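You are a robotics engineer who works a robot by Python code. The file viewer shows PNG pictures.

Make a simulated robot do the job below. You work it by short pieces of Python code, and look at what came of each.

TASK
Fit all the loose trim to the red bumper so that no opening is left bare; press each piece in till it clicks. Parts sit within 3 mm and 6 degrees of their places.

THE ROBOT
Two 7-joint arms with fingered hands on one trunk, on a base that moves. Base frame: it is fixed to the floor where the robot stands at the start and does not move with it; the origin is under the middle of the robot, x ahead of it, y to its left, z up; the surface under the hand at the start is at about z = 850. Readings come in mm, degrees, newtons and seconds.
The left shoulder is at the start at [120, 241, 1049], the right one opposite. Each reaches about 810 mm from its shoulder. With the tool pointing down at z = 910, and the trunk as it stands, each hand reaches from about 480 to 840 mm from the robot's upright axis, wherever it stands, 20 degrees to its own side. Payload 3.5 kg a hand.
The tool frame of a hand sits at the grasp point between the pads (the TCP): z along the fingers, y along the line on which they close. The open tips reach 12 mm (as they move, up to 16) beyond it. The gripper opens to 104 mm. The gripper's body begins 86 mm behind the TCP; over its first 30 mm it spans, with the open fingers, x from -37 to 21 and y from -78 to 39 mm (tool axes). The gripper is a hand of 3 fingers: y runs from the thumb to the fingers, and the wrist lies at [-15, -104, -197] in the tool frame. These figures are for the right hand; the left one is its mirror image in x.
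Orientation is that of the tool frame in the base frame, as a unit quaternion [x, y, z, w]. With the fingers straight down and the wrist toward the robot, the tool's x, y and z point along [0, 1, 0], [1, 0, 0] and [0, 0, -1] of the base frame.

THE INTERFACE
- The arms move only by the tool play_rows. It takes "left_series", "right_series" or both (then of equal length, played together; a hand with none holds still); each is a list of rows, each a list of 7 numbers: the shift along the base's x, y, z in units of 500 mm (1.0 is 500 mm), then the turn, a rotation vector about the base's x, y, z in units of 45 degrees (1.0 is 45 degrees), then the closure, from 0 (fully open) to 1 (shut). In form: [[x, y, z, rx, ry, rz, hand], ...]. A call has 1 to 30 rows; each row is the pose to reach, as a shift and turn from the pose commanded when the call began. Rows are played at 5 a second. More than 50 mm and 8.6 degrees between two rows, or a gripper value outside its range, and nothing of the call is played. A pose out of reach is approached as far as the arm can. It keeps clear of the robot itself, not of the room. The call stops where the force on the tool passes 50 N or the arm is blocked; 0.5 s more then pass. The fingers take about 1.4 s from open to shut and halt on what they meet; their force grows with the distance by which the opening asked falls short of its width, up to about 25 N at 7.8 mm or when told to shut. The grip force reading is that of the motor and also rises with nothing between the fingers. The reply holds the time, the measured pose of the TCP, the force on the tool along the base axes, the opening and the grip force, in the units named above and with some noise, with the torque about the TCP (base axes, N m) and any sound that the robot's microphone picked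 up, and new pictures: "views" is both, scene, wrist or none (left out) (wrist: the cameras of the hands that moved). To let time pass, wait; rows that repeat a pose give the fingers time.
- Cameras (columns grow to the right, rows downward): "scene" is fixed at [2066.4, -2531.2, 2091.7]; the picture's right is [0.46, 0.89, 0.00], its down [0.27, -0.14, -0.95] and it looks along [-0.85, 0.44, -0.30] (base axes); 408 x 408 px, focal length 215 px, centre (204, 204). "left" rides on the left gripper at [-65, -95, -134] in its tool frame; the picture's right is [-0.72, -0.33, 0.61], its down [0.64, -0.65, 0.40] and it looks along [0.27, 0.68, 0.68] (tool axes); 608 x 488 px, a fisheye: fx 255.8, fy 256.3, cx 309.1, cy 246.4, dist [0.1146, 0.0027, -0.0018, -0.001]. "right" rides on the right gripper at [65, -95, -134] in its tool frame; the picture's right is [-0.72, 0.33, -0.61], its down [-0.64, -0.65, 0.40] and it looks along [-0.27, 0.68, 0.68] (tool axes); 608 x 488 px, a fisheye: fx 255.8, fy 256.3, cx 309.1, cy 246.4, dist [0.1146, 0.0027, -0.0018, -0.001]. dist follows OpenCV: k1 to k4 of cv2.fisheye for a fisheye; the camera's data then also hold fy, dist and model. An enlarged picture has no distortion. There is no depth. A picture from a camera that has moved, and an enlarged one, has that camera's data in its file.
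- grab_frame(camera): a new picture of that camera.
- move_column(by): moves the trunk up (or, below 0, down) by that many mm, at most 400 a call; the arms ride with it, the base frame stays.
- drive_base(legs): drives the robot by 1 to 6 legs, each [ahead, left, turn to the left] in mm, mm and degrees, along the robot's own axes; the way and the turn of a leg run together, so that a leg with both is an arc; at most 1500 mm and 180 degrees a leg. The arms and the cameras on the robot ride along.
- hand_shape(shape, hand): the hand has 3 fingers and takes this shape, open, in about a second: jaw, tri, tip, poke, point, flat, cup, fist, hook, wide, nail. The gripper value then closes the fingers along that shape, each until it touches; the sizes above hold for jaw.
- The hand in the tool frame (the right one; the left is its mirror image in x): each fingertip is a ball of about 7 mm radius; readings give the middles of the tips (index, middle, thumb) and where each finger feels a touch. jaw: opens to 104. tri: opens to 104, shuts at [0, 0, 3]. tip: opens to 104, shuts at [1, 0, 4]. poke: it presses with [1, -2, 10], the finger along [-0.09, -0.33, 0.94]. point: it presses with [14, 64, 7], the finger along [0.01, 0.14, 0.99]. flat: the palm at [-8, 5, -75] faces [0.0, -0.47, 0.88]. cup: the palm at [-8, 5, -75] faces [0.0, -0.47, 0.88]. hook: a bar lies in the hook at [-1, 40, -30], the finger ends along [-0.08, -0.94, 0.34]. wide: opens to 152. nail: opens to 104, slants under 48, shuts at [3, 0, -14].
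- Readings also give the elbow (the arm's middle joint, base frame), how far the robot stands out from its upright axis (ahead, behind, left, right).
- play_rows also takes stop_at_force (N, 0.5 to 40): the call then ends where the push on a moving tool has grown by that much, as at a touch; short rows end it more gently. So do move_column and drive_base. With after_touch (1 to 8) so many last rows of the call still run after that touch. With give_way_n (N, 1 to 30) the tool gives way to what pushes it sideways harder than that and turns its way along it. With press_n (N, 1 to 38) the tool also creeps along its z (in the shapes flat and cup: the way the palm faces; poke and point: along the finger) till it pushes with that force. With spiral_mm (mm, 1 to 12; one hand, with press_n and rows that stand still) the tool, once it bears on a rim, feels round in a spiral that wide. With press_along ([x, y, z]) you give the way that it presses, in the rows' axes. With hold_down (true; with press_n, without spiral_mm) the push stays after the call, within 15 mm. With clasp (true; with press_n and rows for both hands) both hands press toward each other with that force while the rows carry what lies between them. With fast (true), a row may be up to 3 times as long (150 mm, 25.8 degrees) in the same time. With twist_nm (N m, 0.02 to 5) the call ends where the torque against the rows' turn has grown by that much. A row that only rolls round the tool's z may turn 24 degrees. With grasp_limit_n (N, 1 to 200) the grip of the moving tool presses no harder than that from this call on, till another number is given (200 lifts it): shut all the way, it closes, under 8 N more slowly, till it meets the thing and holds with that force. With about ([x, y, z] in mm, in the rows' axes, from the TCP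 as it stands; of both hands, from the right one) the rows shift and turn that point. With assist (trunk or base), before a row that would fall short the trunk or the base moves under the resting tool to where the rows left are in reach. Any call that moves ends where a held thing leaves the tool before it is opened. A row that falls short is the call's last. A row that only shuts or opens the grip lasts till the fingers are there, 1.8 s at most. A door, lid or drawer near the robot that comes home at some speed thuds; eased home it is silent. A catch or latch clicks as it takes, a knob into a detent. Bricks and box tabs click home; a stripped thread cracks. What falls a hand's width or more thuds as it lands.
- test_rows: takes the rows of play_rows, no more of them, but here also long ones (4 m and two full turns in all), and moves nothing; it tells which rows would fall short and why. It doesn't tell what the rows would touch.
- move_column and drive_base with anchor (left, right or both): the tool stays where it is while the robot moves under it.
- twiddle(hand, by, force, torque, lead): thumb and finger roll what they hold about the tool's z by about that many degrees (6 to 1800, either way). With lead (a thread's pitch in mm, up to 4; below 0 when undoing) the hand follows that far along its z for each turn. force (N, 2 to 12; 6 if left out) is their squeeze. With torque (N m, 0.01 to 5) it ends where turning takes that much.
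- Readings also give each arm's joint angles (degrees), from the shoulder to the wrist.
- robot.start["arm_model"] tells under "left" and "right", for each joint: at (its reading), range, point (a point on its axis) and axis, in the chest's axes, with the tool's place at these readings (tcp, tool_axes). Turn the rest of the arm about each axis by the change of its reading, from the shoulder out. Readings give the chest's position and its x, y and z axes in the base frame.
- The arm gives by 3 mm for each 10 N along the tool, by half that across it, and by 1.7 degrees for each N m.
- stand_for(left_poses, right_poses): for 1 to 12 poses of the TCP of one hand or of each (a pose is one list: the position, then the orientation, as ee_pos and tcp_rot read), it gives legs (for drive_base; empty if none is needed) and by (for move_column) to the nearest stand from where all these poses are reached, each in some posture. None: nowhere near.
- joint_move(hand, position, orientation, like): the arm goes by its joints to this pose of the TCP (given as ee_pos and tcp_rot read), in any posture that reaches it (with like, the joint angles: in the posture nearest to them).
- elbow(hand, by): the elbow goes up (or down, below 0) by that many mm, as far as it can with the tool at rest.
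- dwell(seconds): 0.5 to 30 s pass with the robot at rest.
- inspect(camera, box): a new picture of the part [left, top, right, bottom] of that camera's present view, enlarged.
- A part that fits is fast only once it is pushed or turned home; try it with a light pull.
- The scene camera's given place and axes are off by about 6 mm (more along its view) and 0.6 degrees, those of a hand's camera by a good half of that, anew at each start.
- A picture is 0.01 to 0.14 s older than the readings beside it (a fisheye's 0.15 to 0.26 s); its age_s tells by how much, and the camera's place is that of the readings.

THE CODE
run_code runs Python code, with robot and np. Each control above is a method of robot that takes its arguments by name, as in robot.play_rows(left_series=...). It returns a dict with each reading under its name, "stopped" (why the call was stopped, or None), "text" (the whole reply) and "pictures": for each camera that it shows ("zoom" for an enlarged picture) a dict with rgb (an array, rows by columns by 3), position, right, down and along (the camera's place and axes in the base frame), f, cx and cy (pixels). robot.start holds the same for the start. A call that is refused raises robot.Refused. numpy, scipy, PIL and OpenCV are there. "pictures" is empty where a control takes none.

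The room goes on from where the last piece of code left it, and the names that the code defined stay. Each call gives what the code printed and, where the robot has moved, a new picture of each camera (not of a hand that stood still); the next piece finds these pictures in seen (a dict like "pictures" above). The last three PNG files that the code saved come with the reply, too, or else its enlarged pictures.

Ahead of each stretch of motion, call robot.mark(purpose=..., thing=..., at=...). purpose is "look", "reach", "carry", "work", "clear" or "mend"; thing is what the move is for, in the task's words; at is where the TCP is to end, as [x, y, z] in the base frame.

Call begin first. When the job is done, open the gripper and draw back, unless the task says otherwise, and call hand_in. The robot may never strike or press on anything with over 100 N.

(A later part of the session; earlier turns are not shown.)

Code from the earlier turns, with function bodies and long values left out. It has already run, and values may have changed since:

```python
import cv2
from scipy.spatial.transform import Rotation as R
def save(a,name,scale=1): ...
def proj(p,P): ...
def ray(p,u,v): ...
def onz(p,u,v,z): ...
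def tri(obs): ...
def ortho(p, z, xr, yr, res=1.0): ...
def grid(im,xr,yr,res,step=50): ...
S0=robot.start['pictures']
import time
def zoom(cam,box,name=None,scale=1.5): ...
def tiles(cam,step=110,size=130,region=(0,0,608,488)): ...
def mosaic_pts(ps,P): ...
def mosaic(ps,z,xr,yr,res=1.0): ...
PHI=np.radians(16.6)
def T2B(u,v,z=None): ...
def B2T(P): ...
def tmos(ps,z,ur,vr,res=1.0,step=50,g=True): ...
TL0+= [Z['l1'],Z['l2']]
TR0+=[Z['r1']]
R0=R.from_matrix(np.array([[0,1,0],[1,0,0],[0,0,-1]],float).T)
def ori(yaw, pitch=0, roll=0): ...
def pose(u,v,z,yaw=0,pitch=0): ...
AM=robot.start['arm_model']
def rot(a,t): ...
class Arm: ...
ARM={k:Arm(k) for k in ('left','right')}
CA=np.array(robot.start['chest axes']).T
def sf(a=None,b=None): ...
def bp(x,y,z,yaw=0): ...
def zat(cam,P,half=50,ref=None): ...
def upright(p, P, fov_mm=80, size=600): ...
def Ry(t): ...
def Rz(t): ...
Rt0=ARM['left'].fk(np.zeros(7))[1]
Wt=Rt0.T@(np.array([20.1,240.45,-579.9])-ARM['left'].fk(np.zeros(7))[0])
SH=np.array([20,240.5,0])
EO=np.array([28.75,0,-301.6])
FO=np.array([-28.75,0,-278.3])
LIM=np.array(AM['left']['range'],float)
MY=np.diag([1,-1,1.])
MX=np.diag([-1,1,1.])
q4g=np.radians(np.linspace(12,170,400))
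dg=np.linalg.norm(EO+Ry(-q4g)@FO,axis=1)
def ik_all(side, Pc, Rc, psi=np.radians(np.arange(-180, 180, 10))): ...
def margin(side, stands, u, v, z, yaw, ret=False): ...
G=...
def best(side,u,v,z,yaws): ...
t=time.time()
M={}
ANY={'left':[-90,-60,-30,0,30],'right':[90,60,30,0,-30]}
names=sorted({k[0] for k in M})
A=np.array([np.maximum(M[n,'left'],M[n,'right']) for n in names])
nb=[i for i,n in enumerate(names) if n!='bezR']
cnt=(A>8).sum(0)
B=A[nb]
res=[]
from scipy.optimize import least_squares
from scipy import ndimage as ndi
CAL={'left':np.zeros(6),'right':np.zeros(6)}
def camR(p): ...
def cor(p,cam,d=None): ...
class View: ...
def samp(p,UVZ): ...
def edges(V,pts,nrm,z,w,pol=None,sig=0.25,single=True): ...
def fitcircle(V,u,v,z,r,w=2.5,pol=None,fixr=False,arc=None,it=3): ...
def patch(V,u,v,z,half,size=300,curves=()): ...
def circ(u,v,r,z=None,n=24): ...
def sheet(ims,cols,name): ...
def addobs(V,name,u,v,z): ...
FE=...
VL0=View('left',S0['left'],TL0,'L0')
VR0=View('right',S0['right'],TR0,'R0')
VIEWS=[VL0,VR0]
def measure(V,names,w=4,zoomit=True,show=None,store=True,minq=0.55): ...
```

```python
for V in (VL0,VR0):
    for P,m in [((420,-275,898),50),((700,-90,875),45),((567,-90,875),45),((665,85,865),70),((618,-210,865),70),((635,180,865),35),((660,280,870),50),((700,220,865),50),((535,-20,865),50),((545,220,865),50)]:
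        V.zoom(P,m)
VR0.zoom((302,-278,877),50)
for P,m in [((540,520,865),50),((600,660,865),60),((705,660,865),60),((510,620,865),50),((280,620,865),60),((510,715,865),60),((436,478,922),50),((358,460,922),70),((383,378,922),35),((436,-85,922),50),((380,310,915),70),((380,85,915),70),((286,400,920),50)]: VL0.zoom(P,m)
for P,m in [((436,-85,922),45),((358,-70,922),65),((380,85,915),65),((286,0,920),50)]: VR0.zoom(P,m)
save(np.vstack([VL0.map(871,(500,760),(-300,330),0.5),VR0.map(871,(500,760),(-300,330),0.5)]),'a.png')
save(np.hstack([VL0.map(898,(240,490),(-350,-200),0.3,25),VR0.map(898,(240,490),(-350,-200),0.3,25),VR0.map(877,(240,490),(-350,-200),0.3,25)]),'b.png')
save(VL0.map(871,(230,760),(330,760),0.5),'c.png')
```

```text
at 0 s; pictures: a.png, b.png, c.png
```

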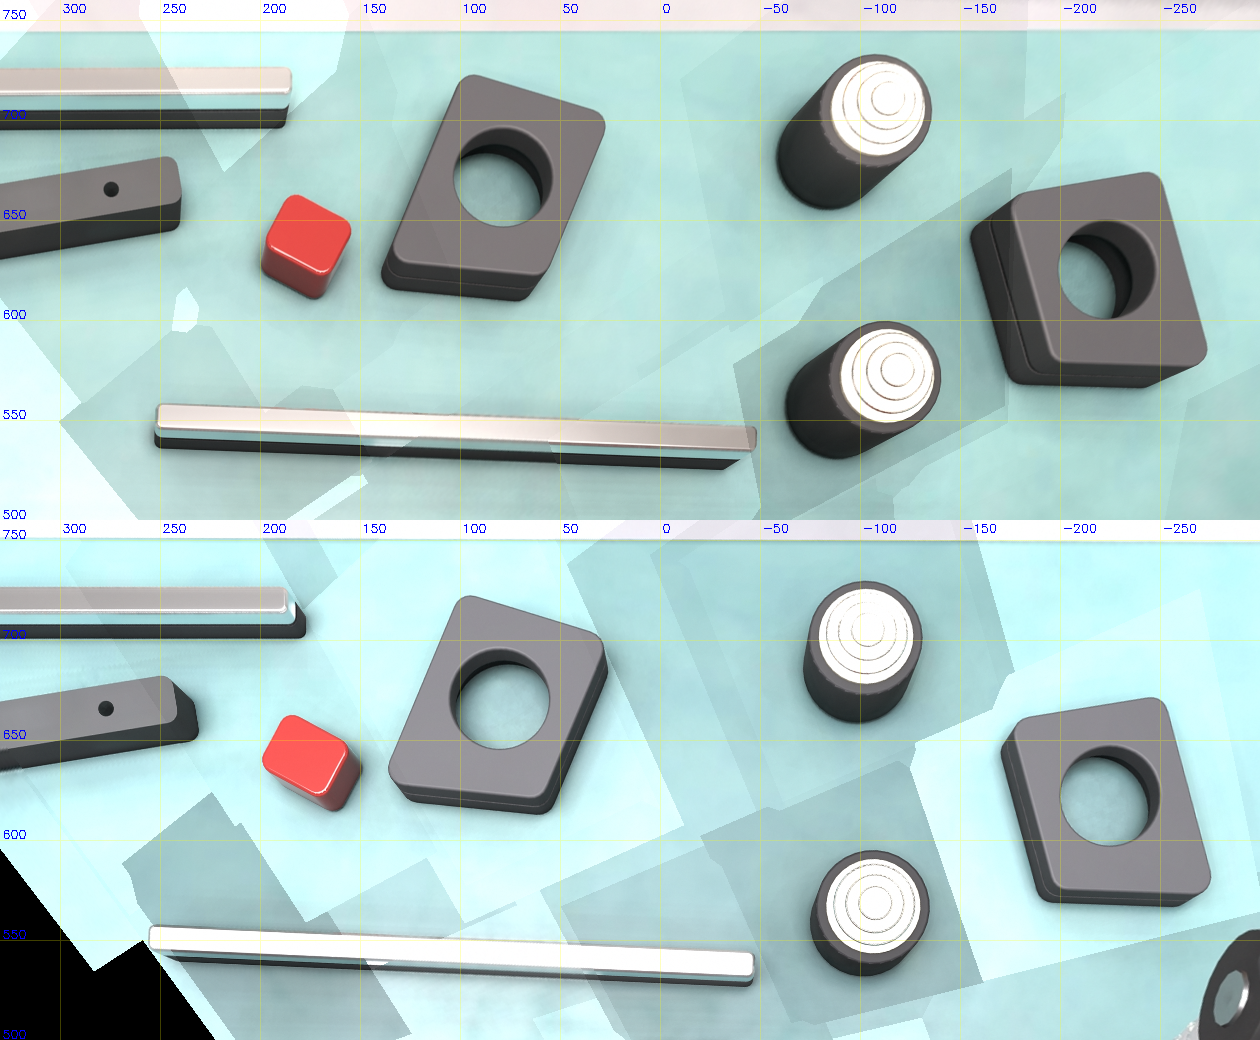

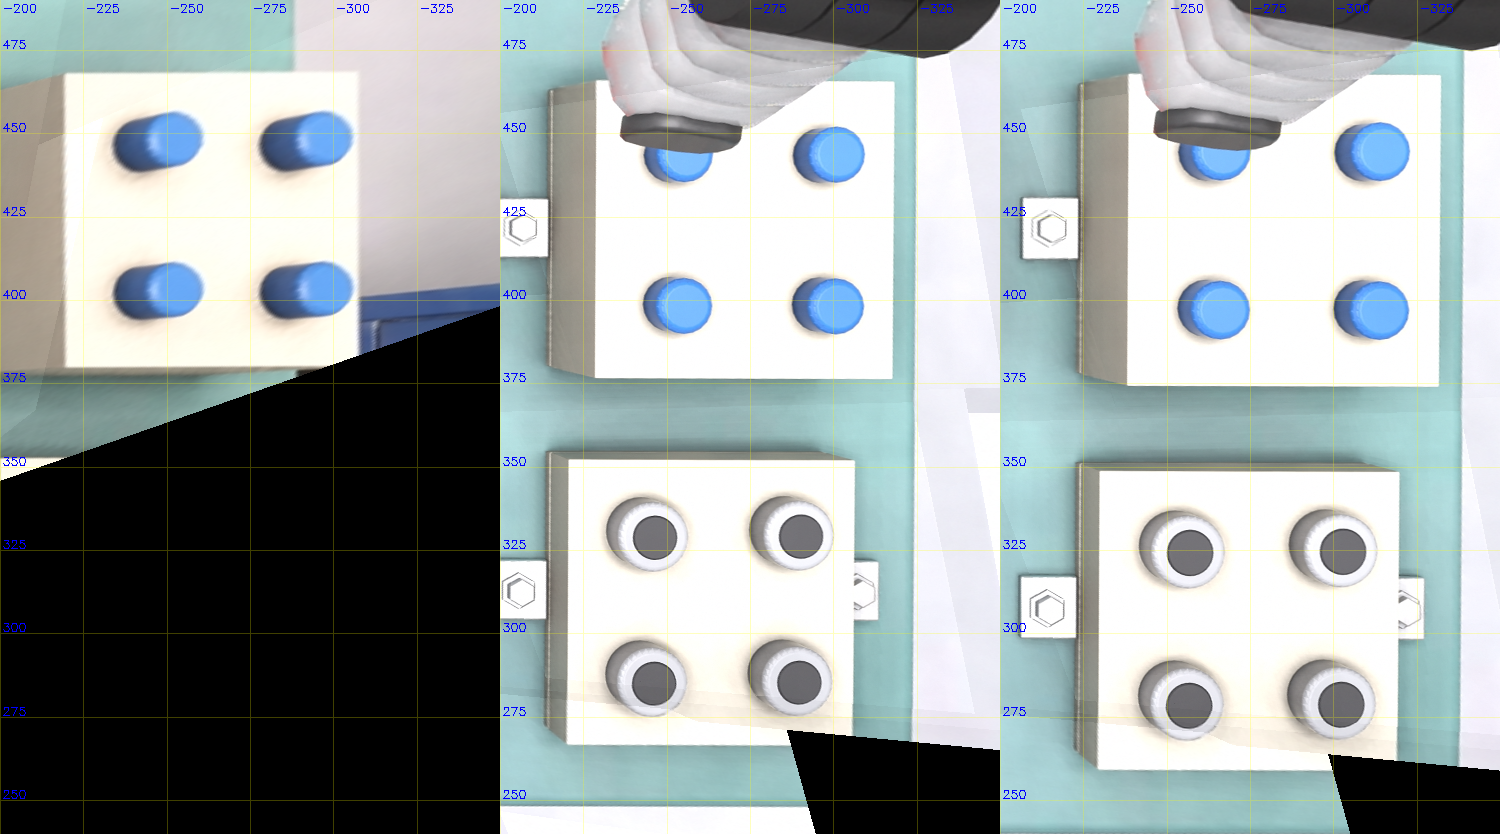

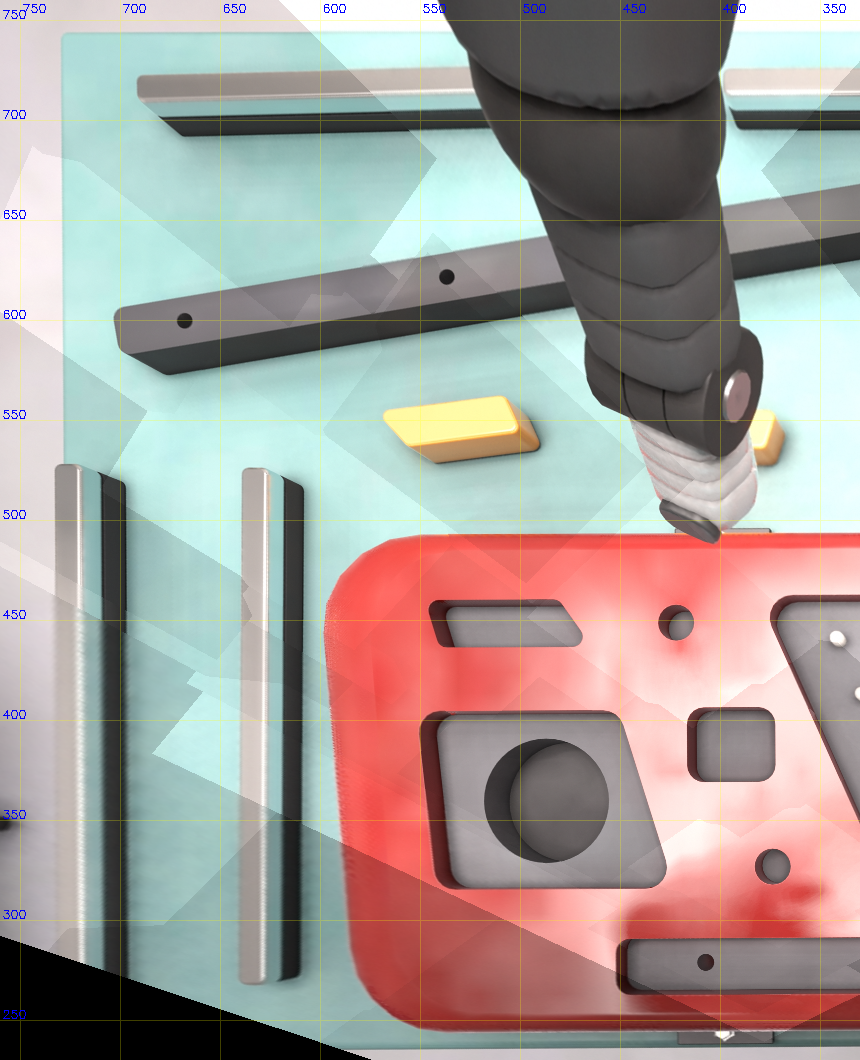

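```python
FE.update({'hB1':[671,80,871,24.5],'hB2':[624,-224,871,24.5],'st3':[666,276,871,3.8],'lens1':[695,-98,881,23],'lens2':[563,-101,881,23],
 'se0':[324,-257,877,6.8],'se1':[324,-303,877,6.8],'se2':[278,-257,877,6.8],'se3':[278,-302,877,6.8]})
measure(VL0,['hB1','hB2','st3','lens1','lens2'],zoomit=False,show='a.png'); measure(VR0,['hB1','hB2','st3','lens1','lens2','se0','se1','se2','se3'],zoomit=False,show='b.png')
S=np.array([[0,0,-16.6,c] for c in (100,150,200,250,300)],float)
def ev(side,S,u,v,z,yaw,h=60): return np.minimum(margin(side,S,u,v,z,yaw),margin(side,S,u,v,z+h,yaw)).round()
for n,s,a in [('bezL pick','left',(671,80,865,-112)),('bezL place','left',(358,464,930,0)),('lamp pick','left',(563,-101,875,-60)),('lamp1 pick','left',(695,-98,875,-60)),('lampL place','left',(358,464,930,-60)),('lampL place0','left',(358,464,930,0)),('lampR place','left',(358,-71,930,-90)),
  ('amb pick','left',(548,535,865,5)),('amb pick180','left',(548,535,865,-175)),('ambL 180','left',(436,480,930,-180)),('ambL 0','left',(436,480,930,0)),('amb2 pick','left',(548,405,865,0)),('amb2 pick180','left',(548,405,865,180)),('ambR 0','left',(436,-87,930,0)),('ambR 180','left',(436,-87,930,180)),
  ('cap','left',(643,177,865,-28)),('cap place','left',(383,378,930,0)),('sen','right',(324,-257,880,45)),('senp','right',(436,-9,930,45)),('senp','right',(329,32,930,45)),('senL','left',(324,-257,880,-90))]:
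    print(n,ev(s,S,*a))
```

```text
L0 hB1 [671.75  78.6   24.67   0.05   0.9 ] d [ 0.75 -1.4 ]
L0 hB2 [ 625.49 -223.31   24.39    0.11    0.86] d [1.49 0.69]
L0 st3 [665.54 274.63   3.84   0.01   1.  ] d [-0.46 -1.37]
L0 lens1 [ 697.67 -100.3    22.84    0.05    0.9 ] d [ 2.67 -2.3 ]
L0 lens2 [ 566.97 -104.82   22.76    0.04    1.  ] d [ 3.97 -3.82]
R0 hB1 [670.94  80.49  25.02   0.06   0.86] d [-0.06  0.49]
R0 hB2 [ 622.4  -224.97   24.93    0.05    0.92] d [-1.6  -0.97]
R0 st3 [665.94 277.24   3.87   0.01   1.  ] d [-0.06  1.24]
R0 lens1 [ 696.2  -101.11   23.11    0.05    1.  ] d [ 1.2  -3.11]
R0 lens2 [ 564.1  -104.69   23.      0.05    1.  ] d [ 1.1  -3.69]
R0 se0 [ 324.26 -256.89    6.98    0.      1.  ] d [0.26 0.11]
R0 se1 [ 324.61 -302.77    6.97    0.      1.  ] d [0.61 0.23]
R0 se2 [ 278.45 -256.5     6.94    0.      1.  ] d [0.45 0.5 ]
R0 se3 [ 278.77 -302.1     6.94    0.      1.  ] d [ 0.77 -0.1 ]
bezL pick [ 14.   8.  -1. -12. -25.]
bezL place [13. 13. 14. 17. 22.]
lamp pick [38. 39. 43. 47. 50.]
lamp1 pick [32. 27. 18.  7. -6.]
lampL place [13. 17. 20. 24. 29.]
lampL place0 [13. 13. 14. 17. 22.]
lampR place [ 4.  3.  5.  9. 14.]
amb pick [36. 38. 40. 45. 32.]
amb pick180 [ -7. -12. -20. -31. -43.]
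ambL 180 [24. 29. 33. 34. 34.]
ambL 0 [23. 22. 24. 27. 32.]
amb2 pick [25. 27. 30. 36. 43.]
amb2 pick180 [21. 25. 18.  7. -7.]
ambR 0 [16. 16. 18. 21. 23.]
ambR 180 [24. 29. 33. 35. 33.]
cap [34. 35. 39. 44. 51.]
cap place [-3. -3. -2.  2.  8.]
sen [-1.  0.  4. 10. 17.]
senp [31. 31. 32. 33. 32.]
senp [-2. -3.  1.  5.  9.]
senL [26. 26. 26. 26. 25.]
at 0 s; pictures: a.png, b.png
```

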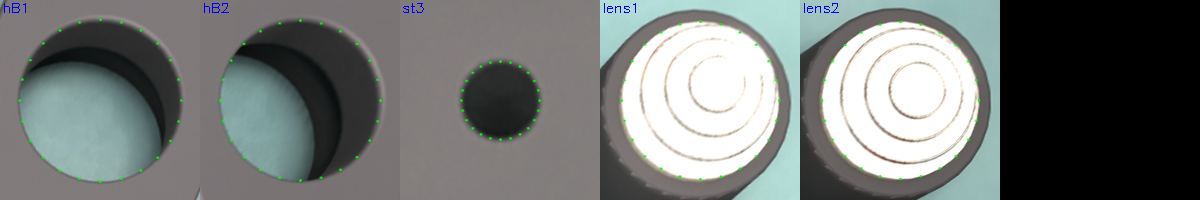

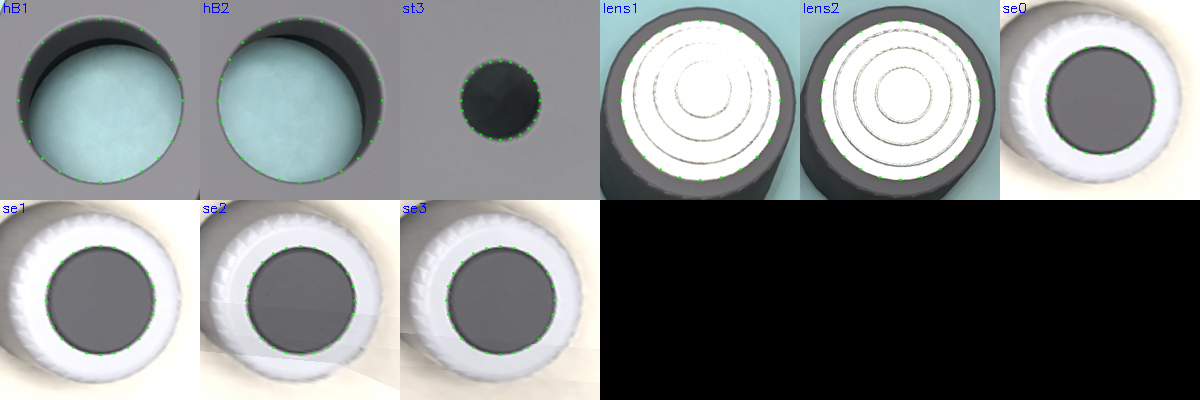

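```python
ST=dict(robot.start)
def upd(r):
    global ST
    ST={**ST,**{k:v for k,v in r.items() if k not in('pictures',)}}; return r
robot.mark(purpose='reach',thing='fog lamp',at=[351,409,1311])
r=upd(robot.move_column(by=150)); print(r['text'])
```

```text
clock: 2.3
left_ee_pos: [353.2, 408.7, 1309.4]
left_tcp_rot: [0.708, 0.706, -0.001, -0.001]
left_contact_force: [0.4, -0.9, -0.3]
left_moment: [0.02, -0.01, 0.0]
left_grip_width: 103.7
left_gripper_force: 0.1
left_shape: jaw
left_fingertips: [[-5.9, 57.8, 2.9], [10.3, 58.9, 4.3], [-0.2, -59.1, 2.3]]
left_joint angles: [28.4, 115.1, 23.9, 104.4, 114.9, -89.9, 23.0]
left_elbow: [42.1, 508.3, 1337.4]
right_ee_pos: [509.4, 32.1, 1355.4]
right_tcp_rot: [0.707, 0.707, -0.001, -0.001]
right_contact_force: [0.2, -0.6, 0.5]
right_moment: [0.05, -0.01, 0.0]
right_grip_width: 103.6
right_gripper_force: 0.0
right_shape: jaw
right_fingertips: [[6.3, 58.1, 3.3], [-11.3, 58.8, 3.8], [-0.1, -58.3, 2.2]]
right_joint angles: [126.3, -11.2, -47.7, 48.2, 52.0, -114.8, 47.7]
right_elbow: [310.7, -161.8, 1358.1]
trunk travel left (down, up): [-299.0, 455.0]
robot x, y, heading: [0.3, -0.0, 0.1]
stands out: [586.0, 240.0, 582.0, 302.0]
chest position: [46.3, -0.4, 1202.9]
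chest axes: [[0.9915, -0.0001, -0.1302], [0.0001, 1.0, 0.0], [0.1302, 0.0, 0.9915]]
at 2 s; pictures: scene, right, left
```

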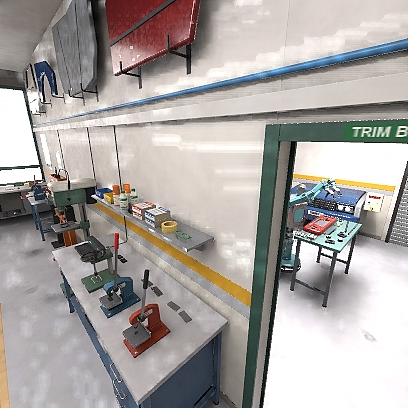

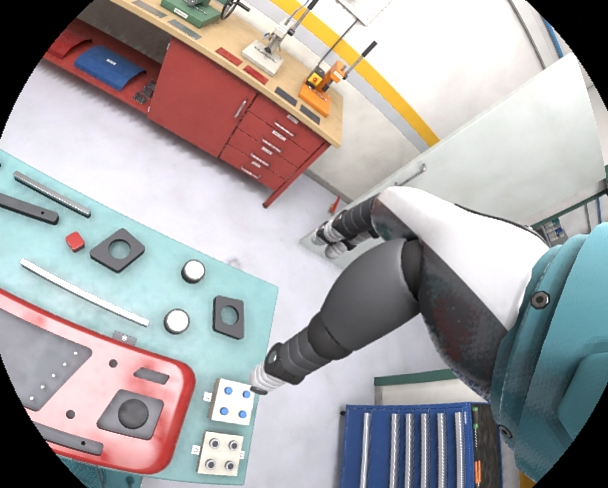

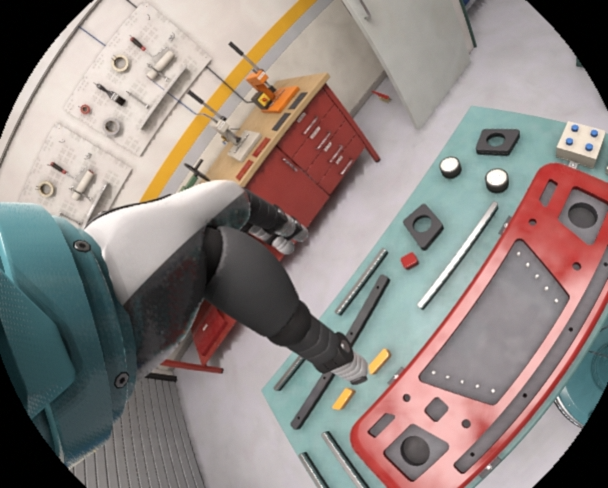

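```python
VL1=View('left',seen['left'],name='L1'); VR1=View('right',seen['right'],name='R1'); VIEWS+=[VL1,VR1]
measure(VL1,['sFL','sNL','sFR','sNR','c0','c1','c2','c3','lL','lR','hB1','hB2','st3','lens1','lens2'],show='a.png')
measure(VR1,['sFR','sNR','c2','c3','lR','hB1','hB2','st3','lens1','lens2','se0','se1','se2','se3'],show='b.png')
for P,m in [((548,405,865),50),((548,535,865),50),((280,720,865),60),((715,440,865),80)]: VL1.zoom(P,m)
save(VL1.map(871,(230,760),(330,760),0.5),'c.png')
```

```text
L1 sFL [437.45 401.74   7.91   0.     1.  ] d [1.45 0.24]
L1 sNL [329.65 359.06   7.91   0.     1.  ] d [ 0.65 -0.44]
L1 sFR [438.6  -10.99   4.87   0.25   0.43] d [ 2.6  -1.99]
L1 sNR [331.59  27.35   7.86   0.01   1.  ] d [ 2.59 -4.65]
L1 c0 [285.78 392.33   3.82   0.     1.  ] d [0.78 0.33]
L1 c1 [286.52 259.83   3.82   0.01   1.  ] d [ 0.52 -1.17]
L1 c2 [287.34 126.44   3.82   0.     1.  ] d [ 0.34 -2.56]
L1 c3 [288.42   1.45   3.72   0.34   0.44] d [1.42 2.45]
L1 lL [359.   464.55  28.28   0.01   1.  ] d [1.   0.55]
L1 lR [362.14 -77.07  28.16   0.     1.  ] d [ 3.14 -6.07]
L1 hB1 [671.8   78.52  21.63   0.35   0.35] d [ 0.8  -1.48]
L1 hB2 [ 626.26 -224.21   20.15    0.4     0.32] d [ 2.26 -0.21]
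L1 st3 [668.13 273.61   3.84   0.01   1.  ] d [ 2.13 -2.39]
L1 lens1 [ 697.95 -100.74   24.15    0.59    0.21] d [ 2.95 -2.74]
L1 lens2 [ 565.63 -104.42   23.09    0.56    0.15] d [ 2.63 -3.42]
R1 sFR [436.42 -10.06   7.93   0.     1.  ] d [ 0.42 -1.06]
R1 sNR [328.44  32.     7.91   0.     1.  ] d [-0.56 -0.  ]
R1 c2 [285.12 130.54   3.79   0.02   1.  ] d [-1.88  1.54]
R1 c3 [284.98  -2.12   3.83   0.     1.  ] d [-2.02 -1.12]
R1 lR [358.67 -73.91  28.28   0.     1.  ] d [-0.33 -2.91]
R1 hB1 [672.62  79.87  24.99   0.08   0.85] d [ 1.62 -0.13]
R1 hB2 [ 625.09 -226.15   24.96    0.08    0.85] d [ 1.09 -2.15]
R1 st3 [667.11 276.88   3.88   0.     1.  ] d [1.11 0.88]
R1 lens1 [ 698.55 -101.86   23.13    0.05    1.  ] d [ 3.55 -3.86]
R1 lens2 [ 563.2  -102.97   24.      0.49    0.25] d [ 0.2  -1.97]
R1 se0 [ 326.54 -259.15    6.99    0.      1.  ] d [ 2.54 -2.15]
R1 se1 [ 326.98 -305.24    6.99    0.      1.  ] d [ 2.98 -2.24]
R1 se2 [ 280.56 -259.07    6.98    0.      1.  ] d [ 2.56 -2.07]
R1 se3 [ 280.91 -304.9     6.99    0.      1.  ] d [ 2.91 -2.9 ]
at 2 s; pictures: a.png, b.png, c.png
```

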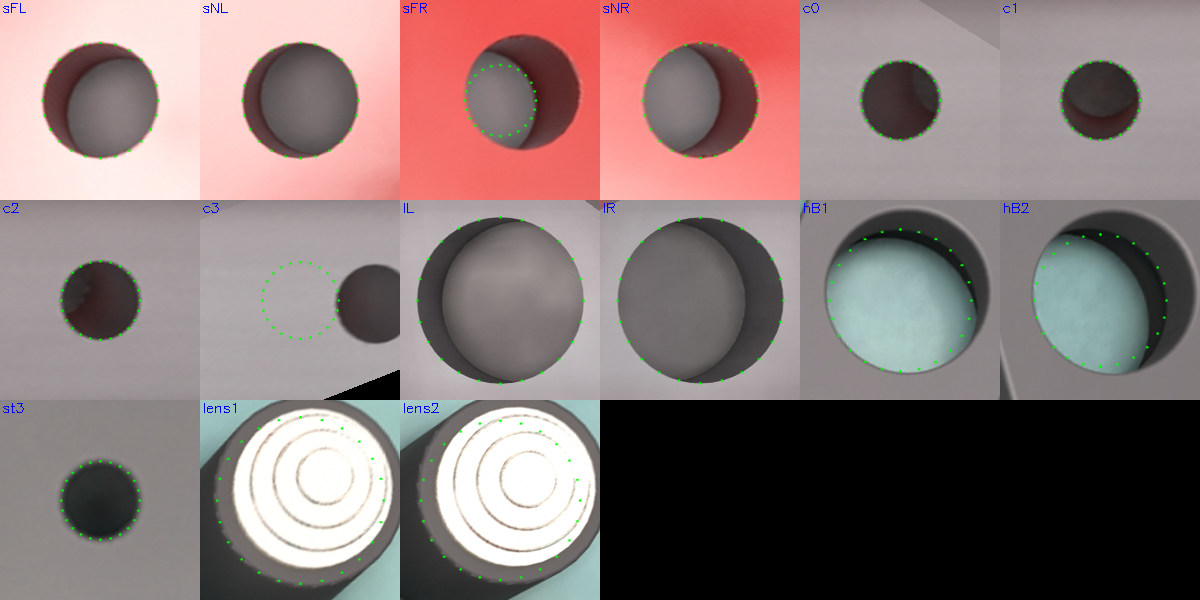

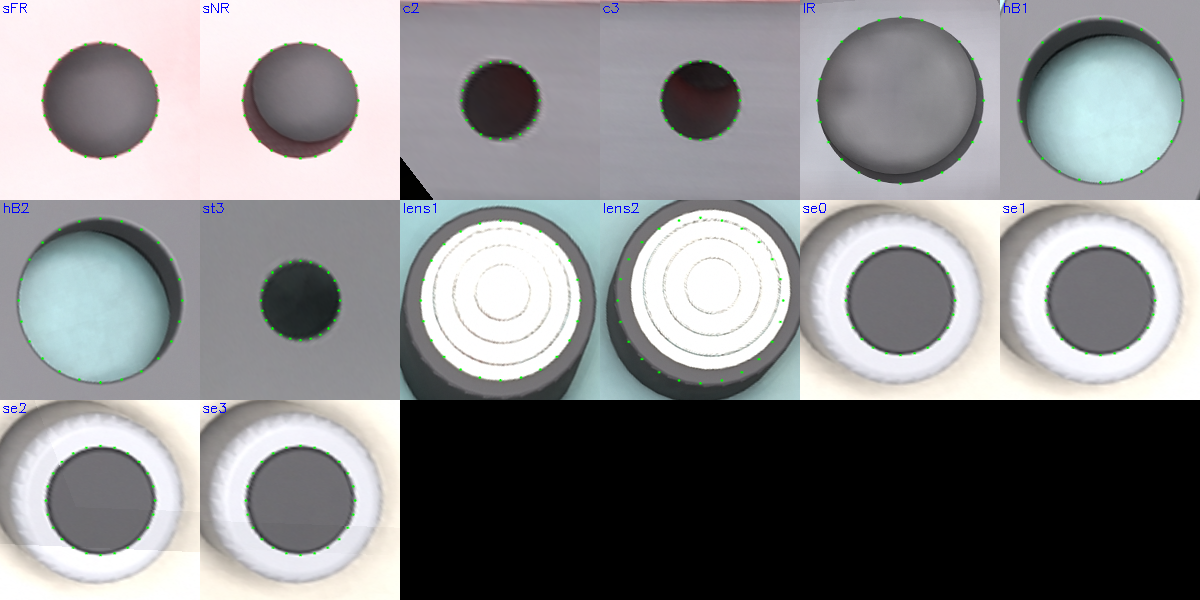

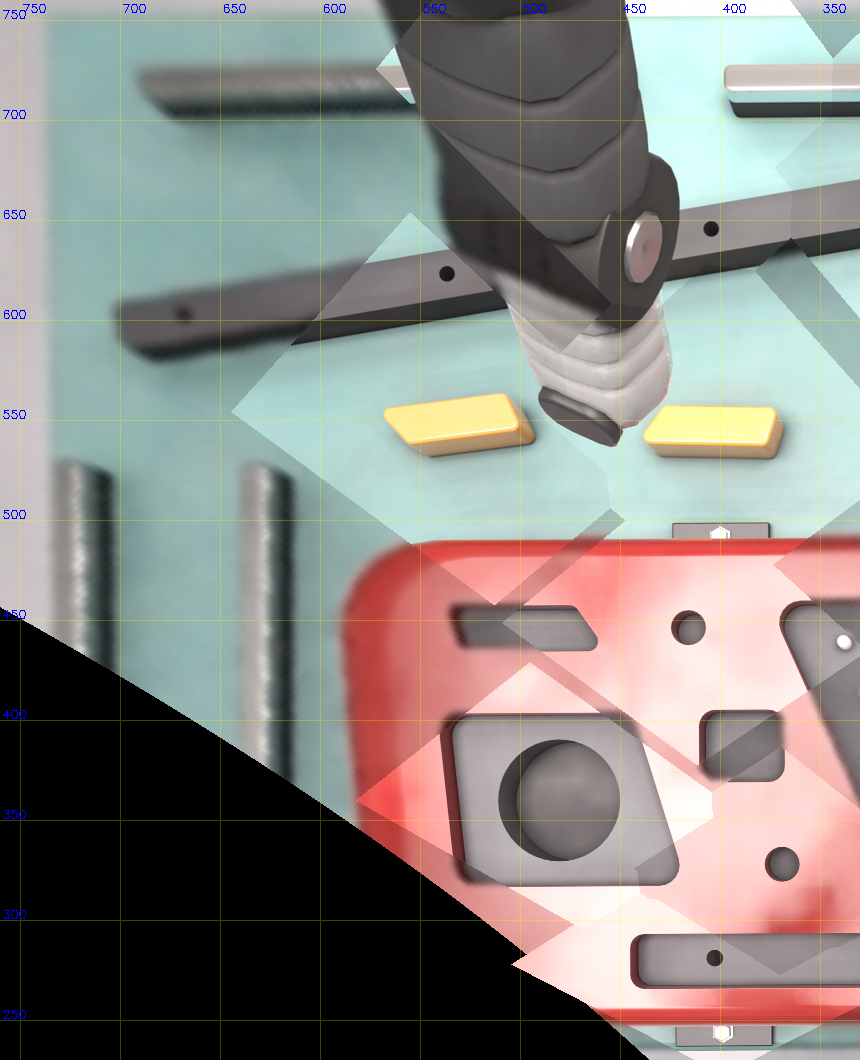

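```python
ZG={'top':['sFL','sNL','sFR','sNR'],'floor':['c0','c1','c2','c3'],'lfl':['lL','lR'],'bez':['hB1','hB2'],'lens':['lens1','lens2'],'sen':['se0','se1','se2','se3']}
ZPRI={}
def BA(verbose=True,sv=(0.15,0.02)):
    Vs=[V for V in VIEWS if V.obs]; names=sorted({n for V in Vs for n in V.obs})
    x0=np.concatenate([CAL['left'],CAL['right']]+[V.dv for V in Vs]+[FE[n][:3] for n in names]); nv=len(Vs); idx={n:i for i,n in enumerate(names)}
    RB=Rz(PHI).T; pre=[(RB@camR(V.full),RB@np.array(V.full['position']),np.array([idx[n] for n in V.obs]),np.array(list(V.obs.values()))) for V in Vs]
    P0=np.array([FE[n][:3] for n in names],float)
    def f(x,det=False):
        cal={'left':x[:6],'right':x[6:12]}; dv=x[12:12+6*nv].reshape(-1,6); P=x[12+6*nv:].reshape(-1,3); out=[];D=[]
        for V,d,(Rr,p,ii,ob) in zip(Vs,dv,pre):
            c=cal[V.cam]+d; Rn=Rr@R.from_rotvec(np.radians(c[3:])).as_matrix(); w=(P[ii]-(p+Rr@c[:3]))@Rn; L=np.linalg.norm(w,axis=1,keepdims=True)
            e=(w/L-ob)*L; D.append(e); out.append((e/(0.06+L*0.00025)).ravel())
        if det: return D
        out+=[x[:12]/np.tile([2.2]*3+[0.25]*3,2),(dv/np.array([sv[0]]*3+[sv[1]]*3)).ravel(),((P-P0)/30).ravel()]
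        for g,ns in ZG.items():
            z=np.array([P[idx[n],2] for n in ns if n in idx])
            if len(z)>1: out.append((z-z.mean())/0.05)
            if len(z) and g in ZPRI: out.append([(z.mean()-ZPRI[g][0])/ZPRI[g][1]])
        return np.concatenate(out)
    s=least_squares(f,x0,loss='soft_l1',f_scale=2.5); x=s.x
    CAL['left']=x[:6].copy();CAL['right']=x[6:12].copy()
    for i,V in enumerate(Vs): V.dv=x[12+6*i:18+6*i].copy()
    P=x[12+6*nv:].reshape(-1,3)
    for n in names: FE[n][:3]=[float(a) for a in P[idx[n]]]
    sd=np.sqrt(np.diag(np.linalg.inv(s.jac.T@s.jac)))
    if verbose:
        print('cal',CAL,'\nsd',sd[:12])
        for V,e in zip(Vs,f(x,True)):
            e=np.linalg.norm(e,axis=1); print(V.name,V.dv,'rms %.2f'%np.sqrt((e**2).mean()),[(n,round(float(a),2)) for n,a in zip(V.obs,e) if a>0.35])
        for n in names: print(n,np.round(FE[n],2),sd[12+6*nv+3*idx[n]:][:3])
BA(False)
import io,contextlib
def quiet(f,*a,**k):
    with contextlib.redirect_stdout(io.StringIO()): return f(*a,**k)
quiet(measure,VL1,['sFR','c3','hB1','hB2','lens1','lens2'],w=1.5,zoomit=False); quiet(measure,VR1,['lens2'],w=1.5,zoomit=False)
BA()
```

```text
cal {'left': array([-2.15,  5.55, -2.2 ,  0.01,  0.22,  0.18]), 'right': array([ 3.18,  0.26,  5.3 , -0.16, -0.51, -0.16])} 
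sd [1.77 2.21 1.92 0.13 0.1  0.13 2.08 1.7  2.06 0.14 0.12 0.14]
L0 [ 0.   -0.15 -0.14  0.03  0.01 -0.05] rms 0.12 []
R0 [ 0.04 -0.02  0.22  0.05  0.   -0.05] rms 0.11 []
L1 [-0.01  0.17  0.13 -0.03 -0.    0.05] rms 0.13 []
R1 [-0.03  0.02 -0.19 -0.06 -0.    0.05] rms 0.15 []
c0 [280.45 401.61 903.21   3.7 ] [2.14 2.22 2.06]
c1 [280.71 266.65 903.21   3.7 ] [2.   2.14 2.06]
c2 [281.03 130.97 903.21   3.7 ] [1.94 2.12 2.06]
c3 [281.35  -3.56 903.21   3.7 ] [1.98 2.12 2.06]
hB1 [672.47  79.73 863.8   24.5 ] [1.97 2.29 2.12]
hB2 [ 624.71 -227.99  863.79   24.5 ] [2.22 2.36 2.12]
lL [355.44 475.08 902.76  28.  ] [2.24 2.27 2.06]
lR [356.36 -76.26 902.75  28.  ] [2.01 2.11 2.06]
lens1 [ 698.91 -103.18  873.12   23.  ] [2.1  2.35 2.11]
lens2 [ 565.98 -107.65  873.12   23.  ] [2.04 2.21 2.11]
sFL [434.71 410.01 914.87   7.7 ] [2.14 2.2  2.03]
sFR [435.08 -11.44 914.86   7.7 ] [1.94 2.09 2.03]
sNL [325.15 367.2  914.87   7.7 ] [2.09 2.17 2.03]
sNR [325.77  30.84 914.87   7.7 ] [1.94 2.09 2.03]
se0 [ 324.46 -262.84  869.57    6.8 ] [2.27 2.23 2.59]
se1 [ 325.08 -309.14  869.56    6.8 ] [2.35 2.29 2.59]
se2 [ 278.01 -262.91  869.56    6.8 ] [2.3  2.25 2.59]
se3 [ 278.6  -308.98  869.56    6.8 ] [2.38 2.3  2.59]
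st3 [667.06 279.05 863.45   3.8 ] [2.04 2.3  2.16]
at 2 s; pictures: none, as the robot has not moved
```

```python
np.set_printoptions(precision=4)
for V in VIEWS:
    print(V.name,V.full['position'],V.full['right'],V.full['down'],V.full['along'],V.full['age_s'])
    print('   ',{tuple(np.r_[p['position'],p['along']]) for p in V.ps})
np.set_printoptions(precision=2)
r=robot.grab_frame(camera='left'); print(r['text'], r.keys())
for V in VIEWS: V.dv[:]=0
BA(sv=(0.4,0.08))
```

```text
L0 [ 257.9  344.1 1294.3] [-0.3262 -0.7185 -0.6143] [-0.6527  0.6412 -0.4034] [ 0.6838  0.2693 -0.6781] 0.251
    {(np.float64(257.9), np.float64(344.1), np.float64(1294.3), np.float64(0.6838), np.float64(0.2693), np.float64(-0.6781))}
R0 [ 414.3   97.9 1340.5] [ 0.3239 -0.7201  0.6135] [-0.654  -0.639  -0.4048] [ 0.6836 -0.2702 -0.6779] 0.237
    {(np.float64(414.3), np.float64(97.9), np.float64(1340.5), np.float64(0.6836), np.float64(-0.2702), np.float64(-0.6779))}
L1 [ 258.1  343.4 1445.2] [-0.3287 -0.7194 -0.6119] [-0.6537  0.641  -0.4024] [ 0.6817  0.2677 -0.6809] 0.233
    {(np.float64(258.1), np.float64(343.4), np.float64(1445.2), np.float64(0.6817), np.float64(0.2677), np.float64(-0.6809))}
R1 [ 416.3   96.8 1490.6] [ 0.3283 -0.7194  0.612 ] [-0.6531 -0.6411 -0.4031] [ 0.6824 -0.2674 -0.6804] 0.219
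    {(np.float64(416.3), np.float64(96.8), np.float64(1490.6), np.float64(0.6824), np.float64(-0.2674), np.float64(-0.6804))}
taken dict_keys(['stopped', 'text', 'taken', 'pictures'])
cal {'left': array([-1.68,  4.73, -1.69,  0.15,  0.2 ,  0.07]), 'right': array([ 2.72,  0.33,  4.07, -0.06, -0.23, -0.18])} 
sd [1.74 2.12 1.81 0.14 0.13 0.14 1.98 1.7  1.93 0.15 0.14 0.15]
L0 [-0.15 -0.14 -0.32  0.06  0.01 -0.07] rms 0.04 []
R0 [ 0.17 -0.02  0.37  0.07  0.   -0.08] rms 0.06 []
L1 [ 0.1   0.26  0.26 -0.05  0.01  0.08] rms 0.06 []
R1 [-0.09  0.03 -0.25 -0.08 -0.03  0.06] rms 0.06 []
c0 [282.07 398.85 904.89   3.7 ] [2.16 2.29 2.3 ]
c1 [282.25 264.62 904.89   3.7 ] [2.02 2.11 2.3 ]
c2 [282.5  129.45 904.89   3.7 ] [1.97 2.04 2.3 ]
c3 [282.72  -4.7  904.89   3.7 ] [2.01 2.06 2.3 ]
hB1 [672.72  78.06 866.25  24.5 ] [2.11 2.23 2.44]
hB2 [ 625.35 -229.19  866.24   24.5 ] [2.31 2.5  2.44]
lL [356.67 471.64 904.92  28.  ] [2.24 2.42 2.3 ]
lR [357.43 -77.17 904.92  28.  ] [2.02 2.08 2.3 ]
lens1 [ 699.25 -104.43  875.73   23.  ] [2.26 2.37 2.41]
lens2 [ 566.5  -108.72  875.73   23.  ] [2.09 2.23 2.41]
sFL [435.47 407.18 916.79   7.7 ] [2.14 2.28 2.25]
sFR [435.9  -12.6  916.79   7.7 ] [1.95 2.04 2.25]
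sNL [326.51 364.6  916.79   7.7 ] [2.09 2.21 2.25]
sNR [326.99  29.63 916.79   7.7 ] [1.95 2.02 2.25]
se0 [ 325.39 -263.72  871.35    6.8 ] [2.29 2.38 2.96]
se1 [ 325.95 -310.06  871.35    6.8 ] [2.37 2.5  2.96]
se2 [ 279.05 -263.7   871.35    6.8 ] [2.34 2.4  2.96]
se3 [ 279.56 -309.79  871.35    6.8 ] [2.41 2.51 2.96]
st3 [667.53 276.8  865.02   3.8 ] [2.17 2.28 2.5 ]
at 2 s; pictures: none, as the robot has not moved
```

```python
np.set_printoptions(precision=4)
for i in range(4):
    r=upd(robot.dwell(seconds=0.5)); pl=robot.grab_frame(camera='left')['pictures']['left']; pr=robot.grab_frame(camera='right')['pictures']['right']
    print(r['clock'],r['left_ee_pos'],r['left_tcp_rot'],pl['position'],pl['along'],'|',r['right_ee_pos'],pr['position'],pr['along'],r['chest position'],r['robot x, y, heading'])
print(r['left_joint angles'],r['right_joint angles'])
np.set_printoptions(precision=2)
```

```text
2.8 [351.2, 408.3, 1311.2] [0.708, 0.706, 0.0, 0.0] [ 257.3  344.5 1445.4] [ 0.6825  0.2688 -0.6797] | [509.5, 30.8, 1356.3] [ 415.    96.7 1492.1] [ 0.6839 -0.2679 -0.6787] [45.8, -0.4, 1203.1] [0.2, -0.0, 0.1]
3.3 [351.2, 408.3, 1311.3] [0.708, 0.706, 0.0, 0.0] [ 257.2  344.6 1445.5] [ 0.6826  0.2686 -0.6796] | [509.5, 30.7, 1356.5] [ 415.    96.6 1492.2] [ 0.6838 -0.268  -0.6787] [45.8, -0.4, 1203.1] [0.2, -0.0, 0.1]
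3.9 [351.2, 408.3, 1311.3] [0.708, 0.706, 0.0, 0.0] [ 257.3  344.6 1445.5] [ 0.6826  0.2686 -0.6797] | [509.5, 30.6, 1356.5] [ 415.1   96.6 1492.3] [ 0.6838 -0.268  -0.6787] [45.8, -0.4, 1203.1] [0.2, -0.0, 0.1]
4.4 [351.2, 408.3, 1311.3] [0.708, 0.706, 0.0, 0.0] [ 257.3  344.6 1445.6] [ 0.6825  0.2687 -0.6797] | [509.5, 30.6, 1356.5] [ 415.1   96.6 1492.3] [ 0.6838 -0.268  -0.6787] [45.8, -0.4, 1203.1] [0.2, -0.0, 0.1]
[28.4, 115.1, 24.0, 104.4, 114.9, -89.9, 23.0] [126.4, -11.2, -47.7, 48.2, 52.0, -114.8, 47.7]
at 4 s; pictures: scene
```

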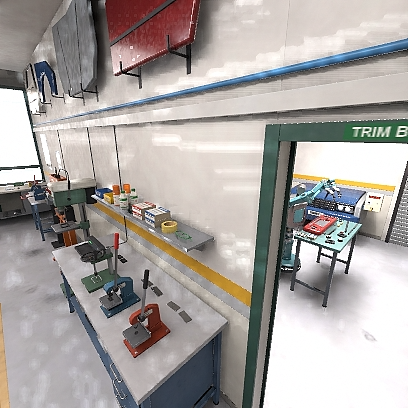

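```python
VL1old,VR1old=VL1,VR1
VL1=View('left',name='L1'); VR1=View('right',name='R1'); VIEWS=[VL0,VR0,VL1,VR1]
quiet(measure,VL1,['sFL','sNL','sFR','sNR','c0','c1','c2','c3','lL','lR','hB1','hB2','st3','lens1','lens2'],w=2.5,show='a.png')
quiet(measure,VR1,['sFR','sNR','c2','c3','lR','hB1','hB2','st3','lens1','lens2','se0','se1','se2','se3'],w=2.5,show='b.png')
print(len(VL1.obs),len(VR1.obs))
for V in VIEWS: V.dv[:]=0
BA(sv=(0.5,0.05))
```

```text
15 14
cal {'left': array([-1.34,  4.01, -1.81,  0.28,  0.2 , -0.01]), 'right': array([ 2.49,  0.03,  3.8 , -0.06, -0.14, -0.22])} 
sd [1.73 2.04 1.81 0.14 0.12 0.14 1.93 1.69 1.91 0.15 0.14 0.15]
L0 [-0.25  0.32 -0.26 -0.    0.   -0.01] rms 0.05 []
R0 [ 0.54 -0.04  0.26  0.05  0.   -0.05] rms 0.05 []
L1 [ 0.18 -0.15  0.17  0.01  0.01  0.01] rms 0.05 []
R1 [-0.4   0.04 -0.09 -0.05 -0.01  0.04] rms 0.06 []
c0 [282.52 397.99 905.38   3.7 ] [2.16 2.3  2.42]
c1 [282.62 264.01 905.38   3.7 ] [2.02 2.07 2.42]
c2 [282.78 129.01 905.38   3.7 ] [1.96 1.98 2.42]
c3 [282.91  -5.04 905.37   3.7 ] [2.   2.01 2.42]
hB1 [672.81  77.37 866.89  24.5 ] [2.17 2.18 2.56]
hB2 [ 625.46 -229.9   866.89   24.5 ] [2.35 2.52 2.56]
lL [356.99 470.52 905.62  28.  ] [2.23 2.46 2.42]
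lR [357.58 -77.46 905.62  28.  ] [2.   2.05 2.42]
lens1 [ 699.31 -105.06  876.49   23.  ] [2.33 2.35 2.53]
lens2 [ 566.57 -109.26  876.48   23.  ] [2.11 2.21 2.53]
sFL [435.62 406.26 917.4    7.7 ] [2.13 2.29 2.36]
sFR [436.02 -12.99 917.41   7.7 ] [1.94 1.99 2.36]
sNL [326.88 363.79 917.4    7.7 ] [2.08 2.21 2.36]
sNR [327.21  29.27 917.4    7.7 ] [1.94 1.97 2.36]
se0 [ 325.51 -263.85  872.7     6.8 ] [2.28 2.43 3.03]
se1 [ 326.02 -310.16  872.7     6.8 ] [2.35 2.58 3.03]
se2 [ 279.24 -263.76  872.7     6.8 ] [2.33 2.45 3.03]
se3 [ 279.73 -309.78  872.7     6.8 ] [2.41 2.59 3.03]
st3 [667.73 276.02 865.39   3.8 ] [2.23 2.25 2.62]
at 4 s; pictures: a.png, b.png
```

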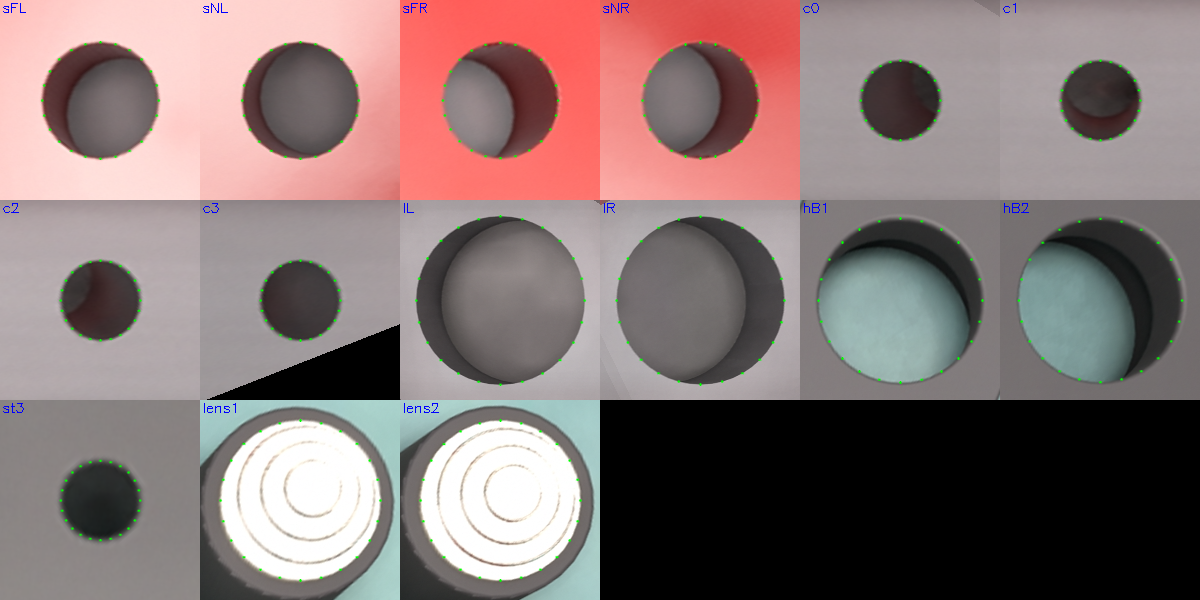

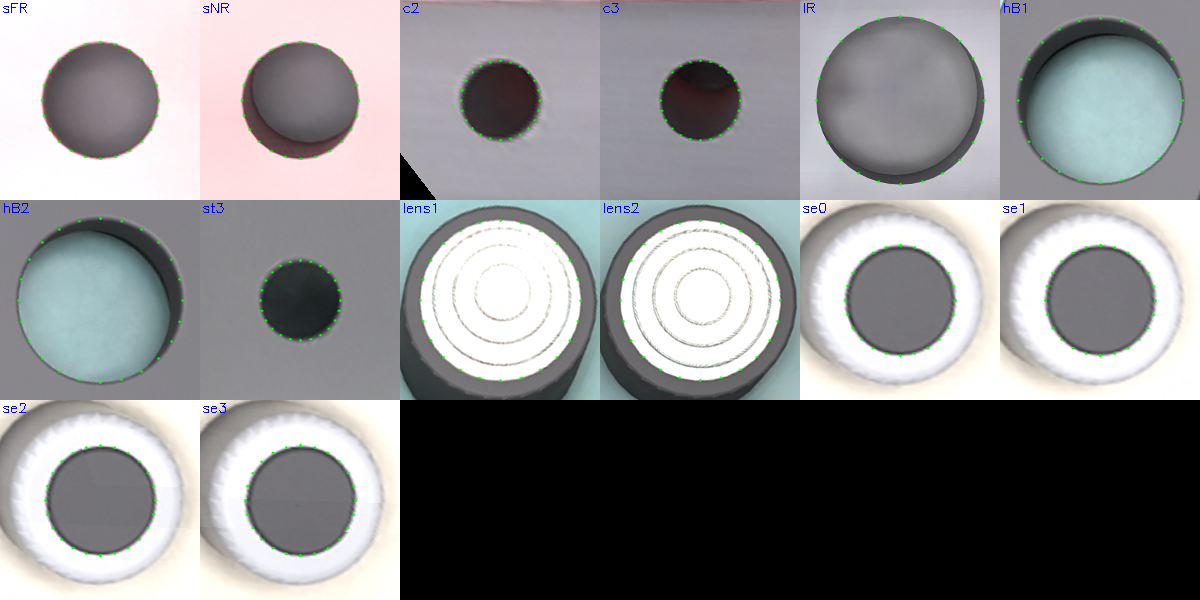

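```python
def chest(stands):
    h=np.radians(stands[:,2]); Rb=Rz(h); c=stands[:,3]; bow=np.radians(np.maximum(16.22-c*8.74/150,0))
    loc=np.c_[356*np.sin(bow),0*c,1055.8+0.982*c]
    return np.c_[stands[:,:2],0*c]+np.einsum('nij,nj->ni',Rb,loc),Rb@Ry(bow)
BODY=[40,70,115]
def score_ik(side,c,Rch,P,Rm,psi=np.radians(np.arange(-180,180,10))):
    Pc=np.einsum('nji,nj->ni',Rch,P-c); Rc=np.swapaxes(Rch,1,2)@Rm
    q,E,W,d=ik_all(side,Pc,Rc,psi)
    m=np.minimum(q-LIM[:,0],LIM[:,1]-q); m[...,3]=np.minimum(m[...,3],(576-d[:,None])*0.6); m=m.min(-1)
    def body(P): return np.linalg.norm(np.stack([np.maximum(np.abs(P[...,0])-BODY[0],0),np.maximum(np.abs(P[...,1])-BODY[1],0),np.maximum(P[...,2]-0,0)],-1),axis=-1)-BODY[2]
    m=np.minimum(m,body(E)*.3); m=np.minimum(m,body((E+W[:,None])/2)*.3); m=np.minimum(m,body(W)[:,None]*.3)
    Ez=c[:,2,None]+np.einsum('nsj,nj->ns',E*[1,1 if side=='left' else -1,1],Rch[:,2,:])
    return np.minimum(m,(Ez-1000)*.3),q
def margin(side,stands,u,v,z,yaw,ret=False):
    c,Rch=chest(stands); m,q=score_ik(side,c,Rch,np.array([u,v,z],float),Rz(np.radians(yaw))@R0.as_matrix())
    if ret: i=m.argmax(1); return m.max(1),q[np.arange(len(i)),i]
    return m.max(1)
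Sb=np.array([[0,0,0,150.]])
for yaw in (0,-60):
  for y in (-150,0,120,240,400):
    s=''
    for x in (200,230,260,290,320,350,380,410,440):
        r=robot.stand_for(left_poses=[bp(x,y,930,yaw)]); ok=(r['legs']==[] and r['by']==0)
        s+=' %d:%s%d'%(x,'Y' if ok else 'n',margin('left',Sb,x,y,930,yaw)[0])
    print(yaw,y,s)
for x in (660,680,700,710,720,730,740):
    r=robot.stand_for(left_poses=[bp(x,240,865)]); print(x,r['legs'],r['by'],margin('left',Sb,x,240,865,0))
```

```text
0 -150  200:n-14 230:n-10 260:n-4 290:n1 320:Y4 350:Y6 380:Y8 410:Y9 440:Y9
0 0  200:n-28 230:n-19 260:n-11 290:n-2 320:n6 350:Y13 380:Y18 410:Y23 440:Y28
0 120  200:n-21 230:n-19 260:n-16 290:n-12 320:n-8 350:n-3 380:Y2 410:Y8 440:Y14
0 240  200:n-26 230:n-26 260:n-24 290:n-19 320:n-14 350:n-8 380:n-2 410:Y3 440:Y9
0 400  200:n-9 230:n-7 260:n-5 290:n-2 320:Y1 350:Y5 380:Y10 410:Y15 440:Y21
-60 -150  200:n-9 230:n0 260:n8 290:n17 320:Y24 350:Y25 380:Y25 410:Y25 440:Y25
-60 0  200:n-10 230:n-6 260:n-2 290:n2 320:Y7 350:Y12 380:Y18 410:Y24 440:Y31
-60 120  200:n-23 230:n-18 260:n-13 290:n-7 320:n-1 350:Y4 380:Y11 410:Y17 440:Y24
-60 240  200:n-16 230:n-12 260:n-8 290:n-2 320:Y2 350:Y8 380:Y14 410:Y21 440:Y27
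-60 400  200:Y10 230:Y13 260:Y16 290:Y20 320:Y24 350:Y29 380:Y34 410:Y40 440:Y45
660 [] -100.0 [40.36]
680 [[75.0, 0.0, 0.0]] 0.0 [28.8]
700 [] -200.0 [17.21]
710 [] -200.0 [11.4]
720 [[0.0, 0.0, -15.0]] -100.0 [5.59]
730 [[75.0, 0.0, 0.0], [0.0, 0.0, -15.0]] 0.0 [-0.23]
740 [[75.0, 0.0, 0.0], [0.0, 0.0, -15.0]] 0.0 [-6.06]
at 4 s; pictures: scene
```

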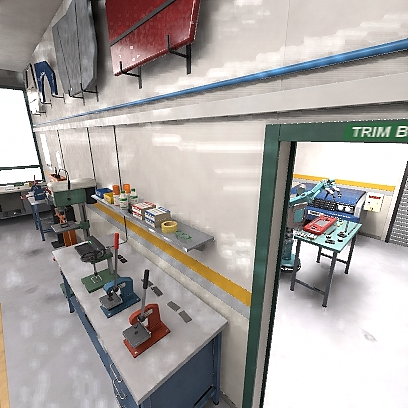

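```python
def row_to(side,Pb,Rb,g,P0=None,Rr0=None):
    P0=np.array(ST[side+'_ee_pos']) if P0 is None else P0; Rr0=R.from_quat(ST[side+'_tcp_rot']) if Rr0 is None else Rr0
    return [float(a) for a in np.r_[(np.array(Pb)-P0)/500,np.degrees((Rb*Rr0.inv()).as_rotvec())/45,g]]
for x in (640,680,700,715,730,760):
    r=robot.test_rows(left_series=[row_to('left',[x-100,300,1050],R0,0),row_to('left',[x,240,865],R0,0)]); print(x,r['text'].split('\n')[0])
print(r.keys())
```

```text
640 left hand would fall short: row 2 (row 2: joint 1, 2 at its end (1 is at the shoulder); short by 40.0 mm and 0.0 degrees; another posture of the arm reaches the last pose; with assist the robot looks for a place from which the rows are in reach)
680 left hand would fall short: row 2 (row 2: joint 1, 2 at its end (1 is at the shoulder); short by 72.0 mm and 0.0 degrees; another posture of the arm reaches the last pose; with assist the robot looks for a place from which the rows are in reach)
700 left hand would fall short: row 2 (row 2: joint 1, 2 at its end (1 is at the shoulder); short by 92.0 mm and 0.0 degrees; another posture of the arm reaches the last pose; with assist the robot looks for a place from which the rows are in reach)
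715 left hand would fall short: row 2 (row 2: joint 1, 2 at its end (1 is at the shoulder); short by 108.0 mm and 0.0 degrees; another posture of the arm reaches the last pose; with assist the robot looks for a place from which the rows are in reach)
730 left hand would fall short: row 2 (row 2: joint 1, 2 at its end (1 is at the shoulder); short by 122.0 mm and 0.0 degrees; another posture of the arm reaches the last pose; with assist the robot looks for a place from which the rows are in reach)
760 left hand would fall short: row 2 (row 2: joint 1, 2 at its end (1 is at the shoulder); short by 160.0 mm and 0.0 degrees; the last pose is in reach with the trunk moved by -150.0 mm; with assist the robot looks for a place from which the rows are in reach)
dict_keys(['stopped', 'text', 'left hand would fall short', 'left fingertips at the last pose, as now bent (base frame)', 'pictures'])
at 4 s; pictures: scene
```

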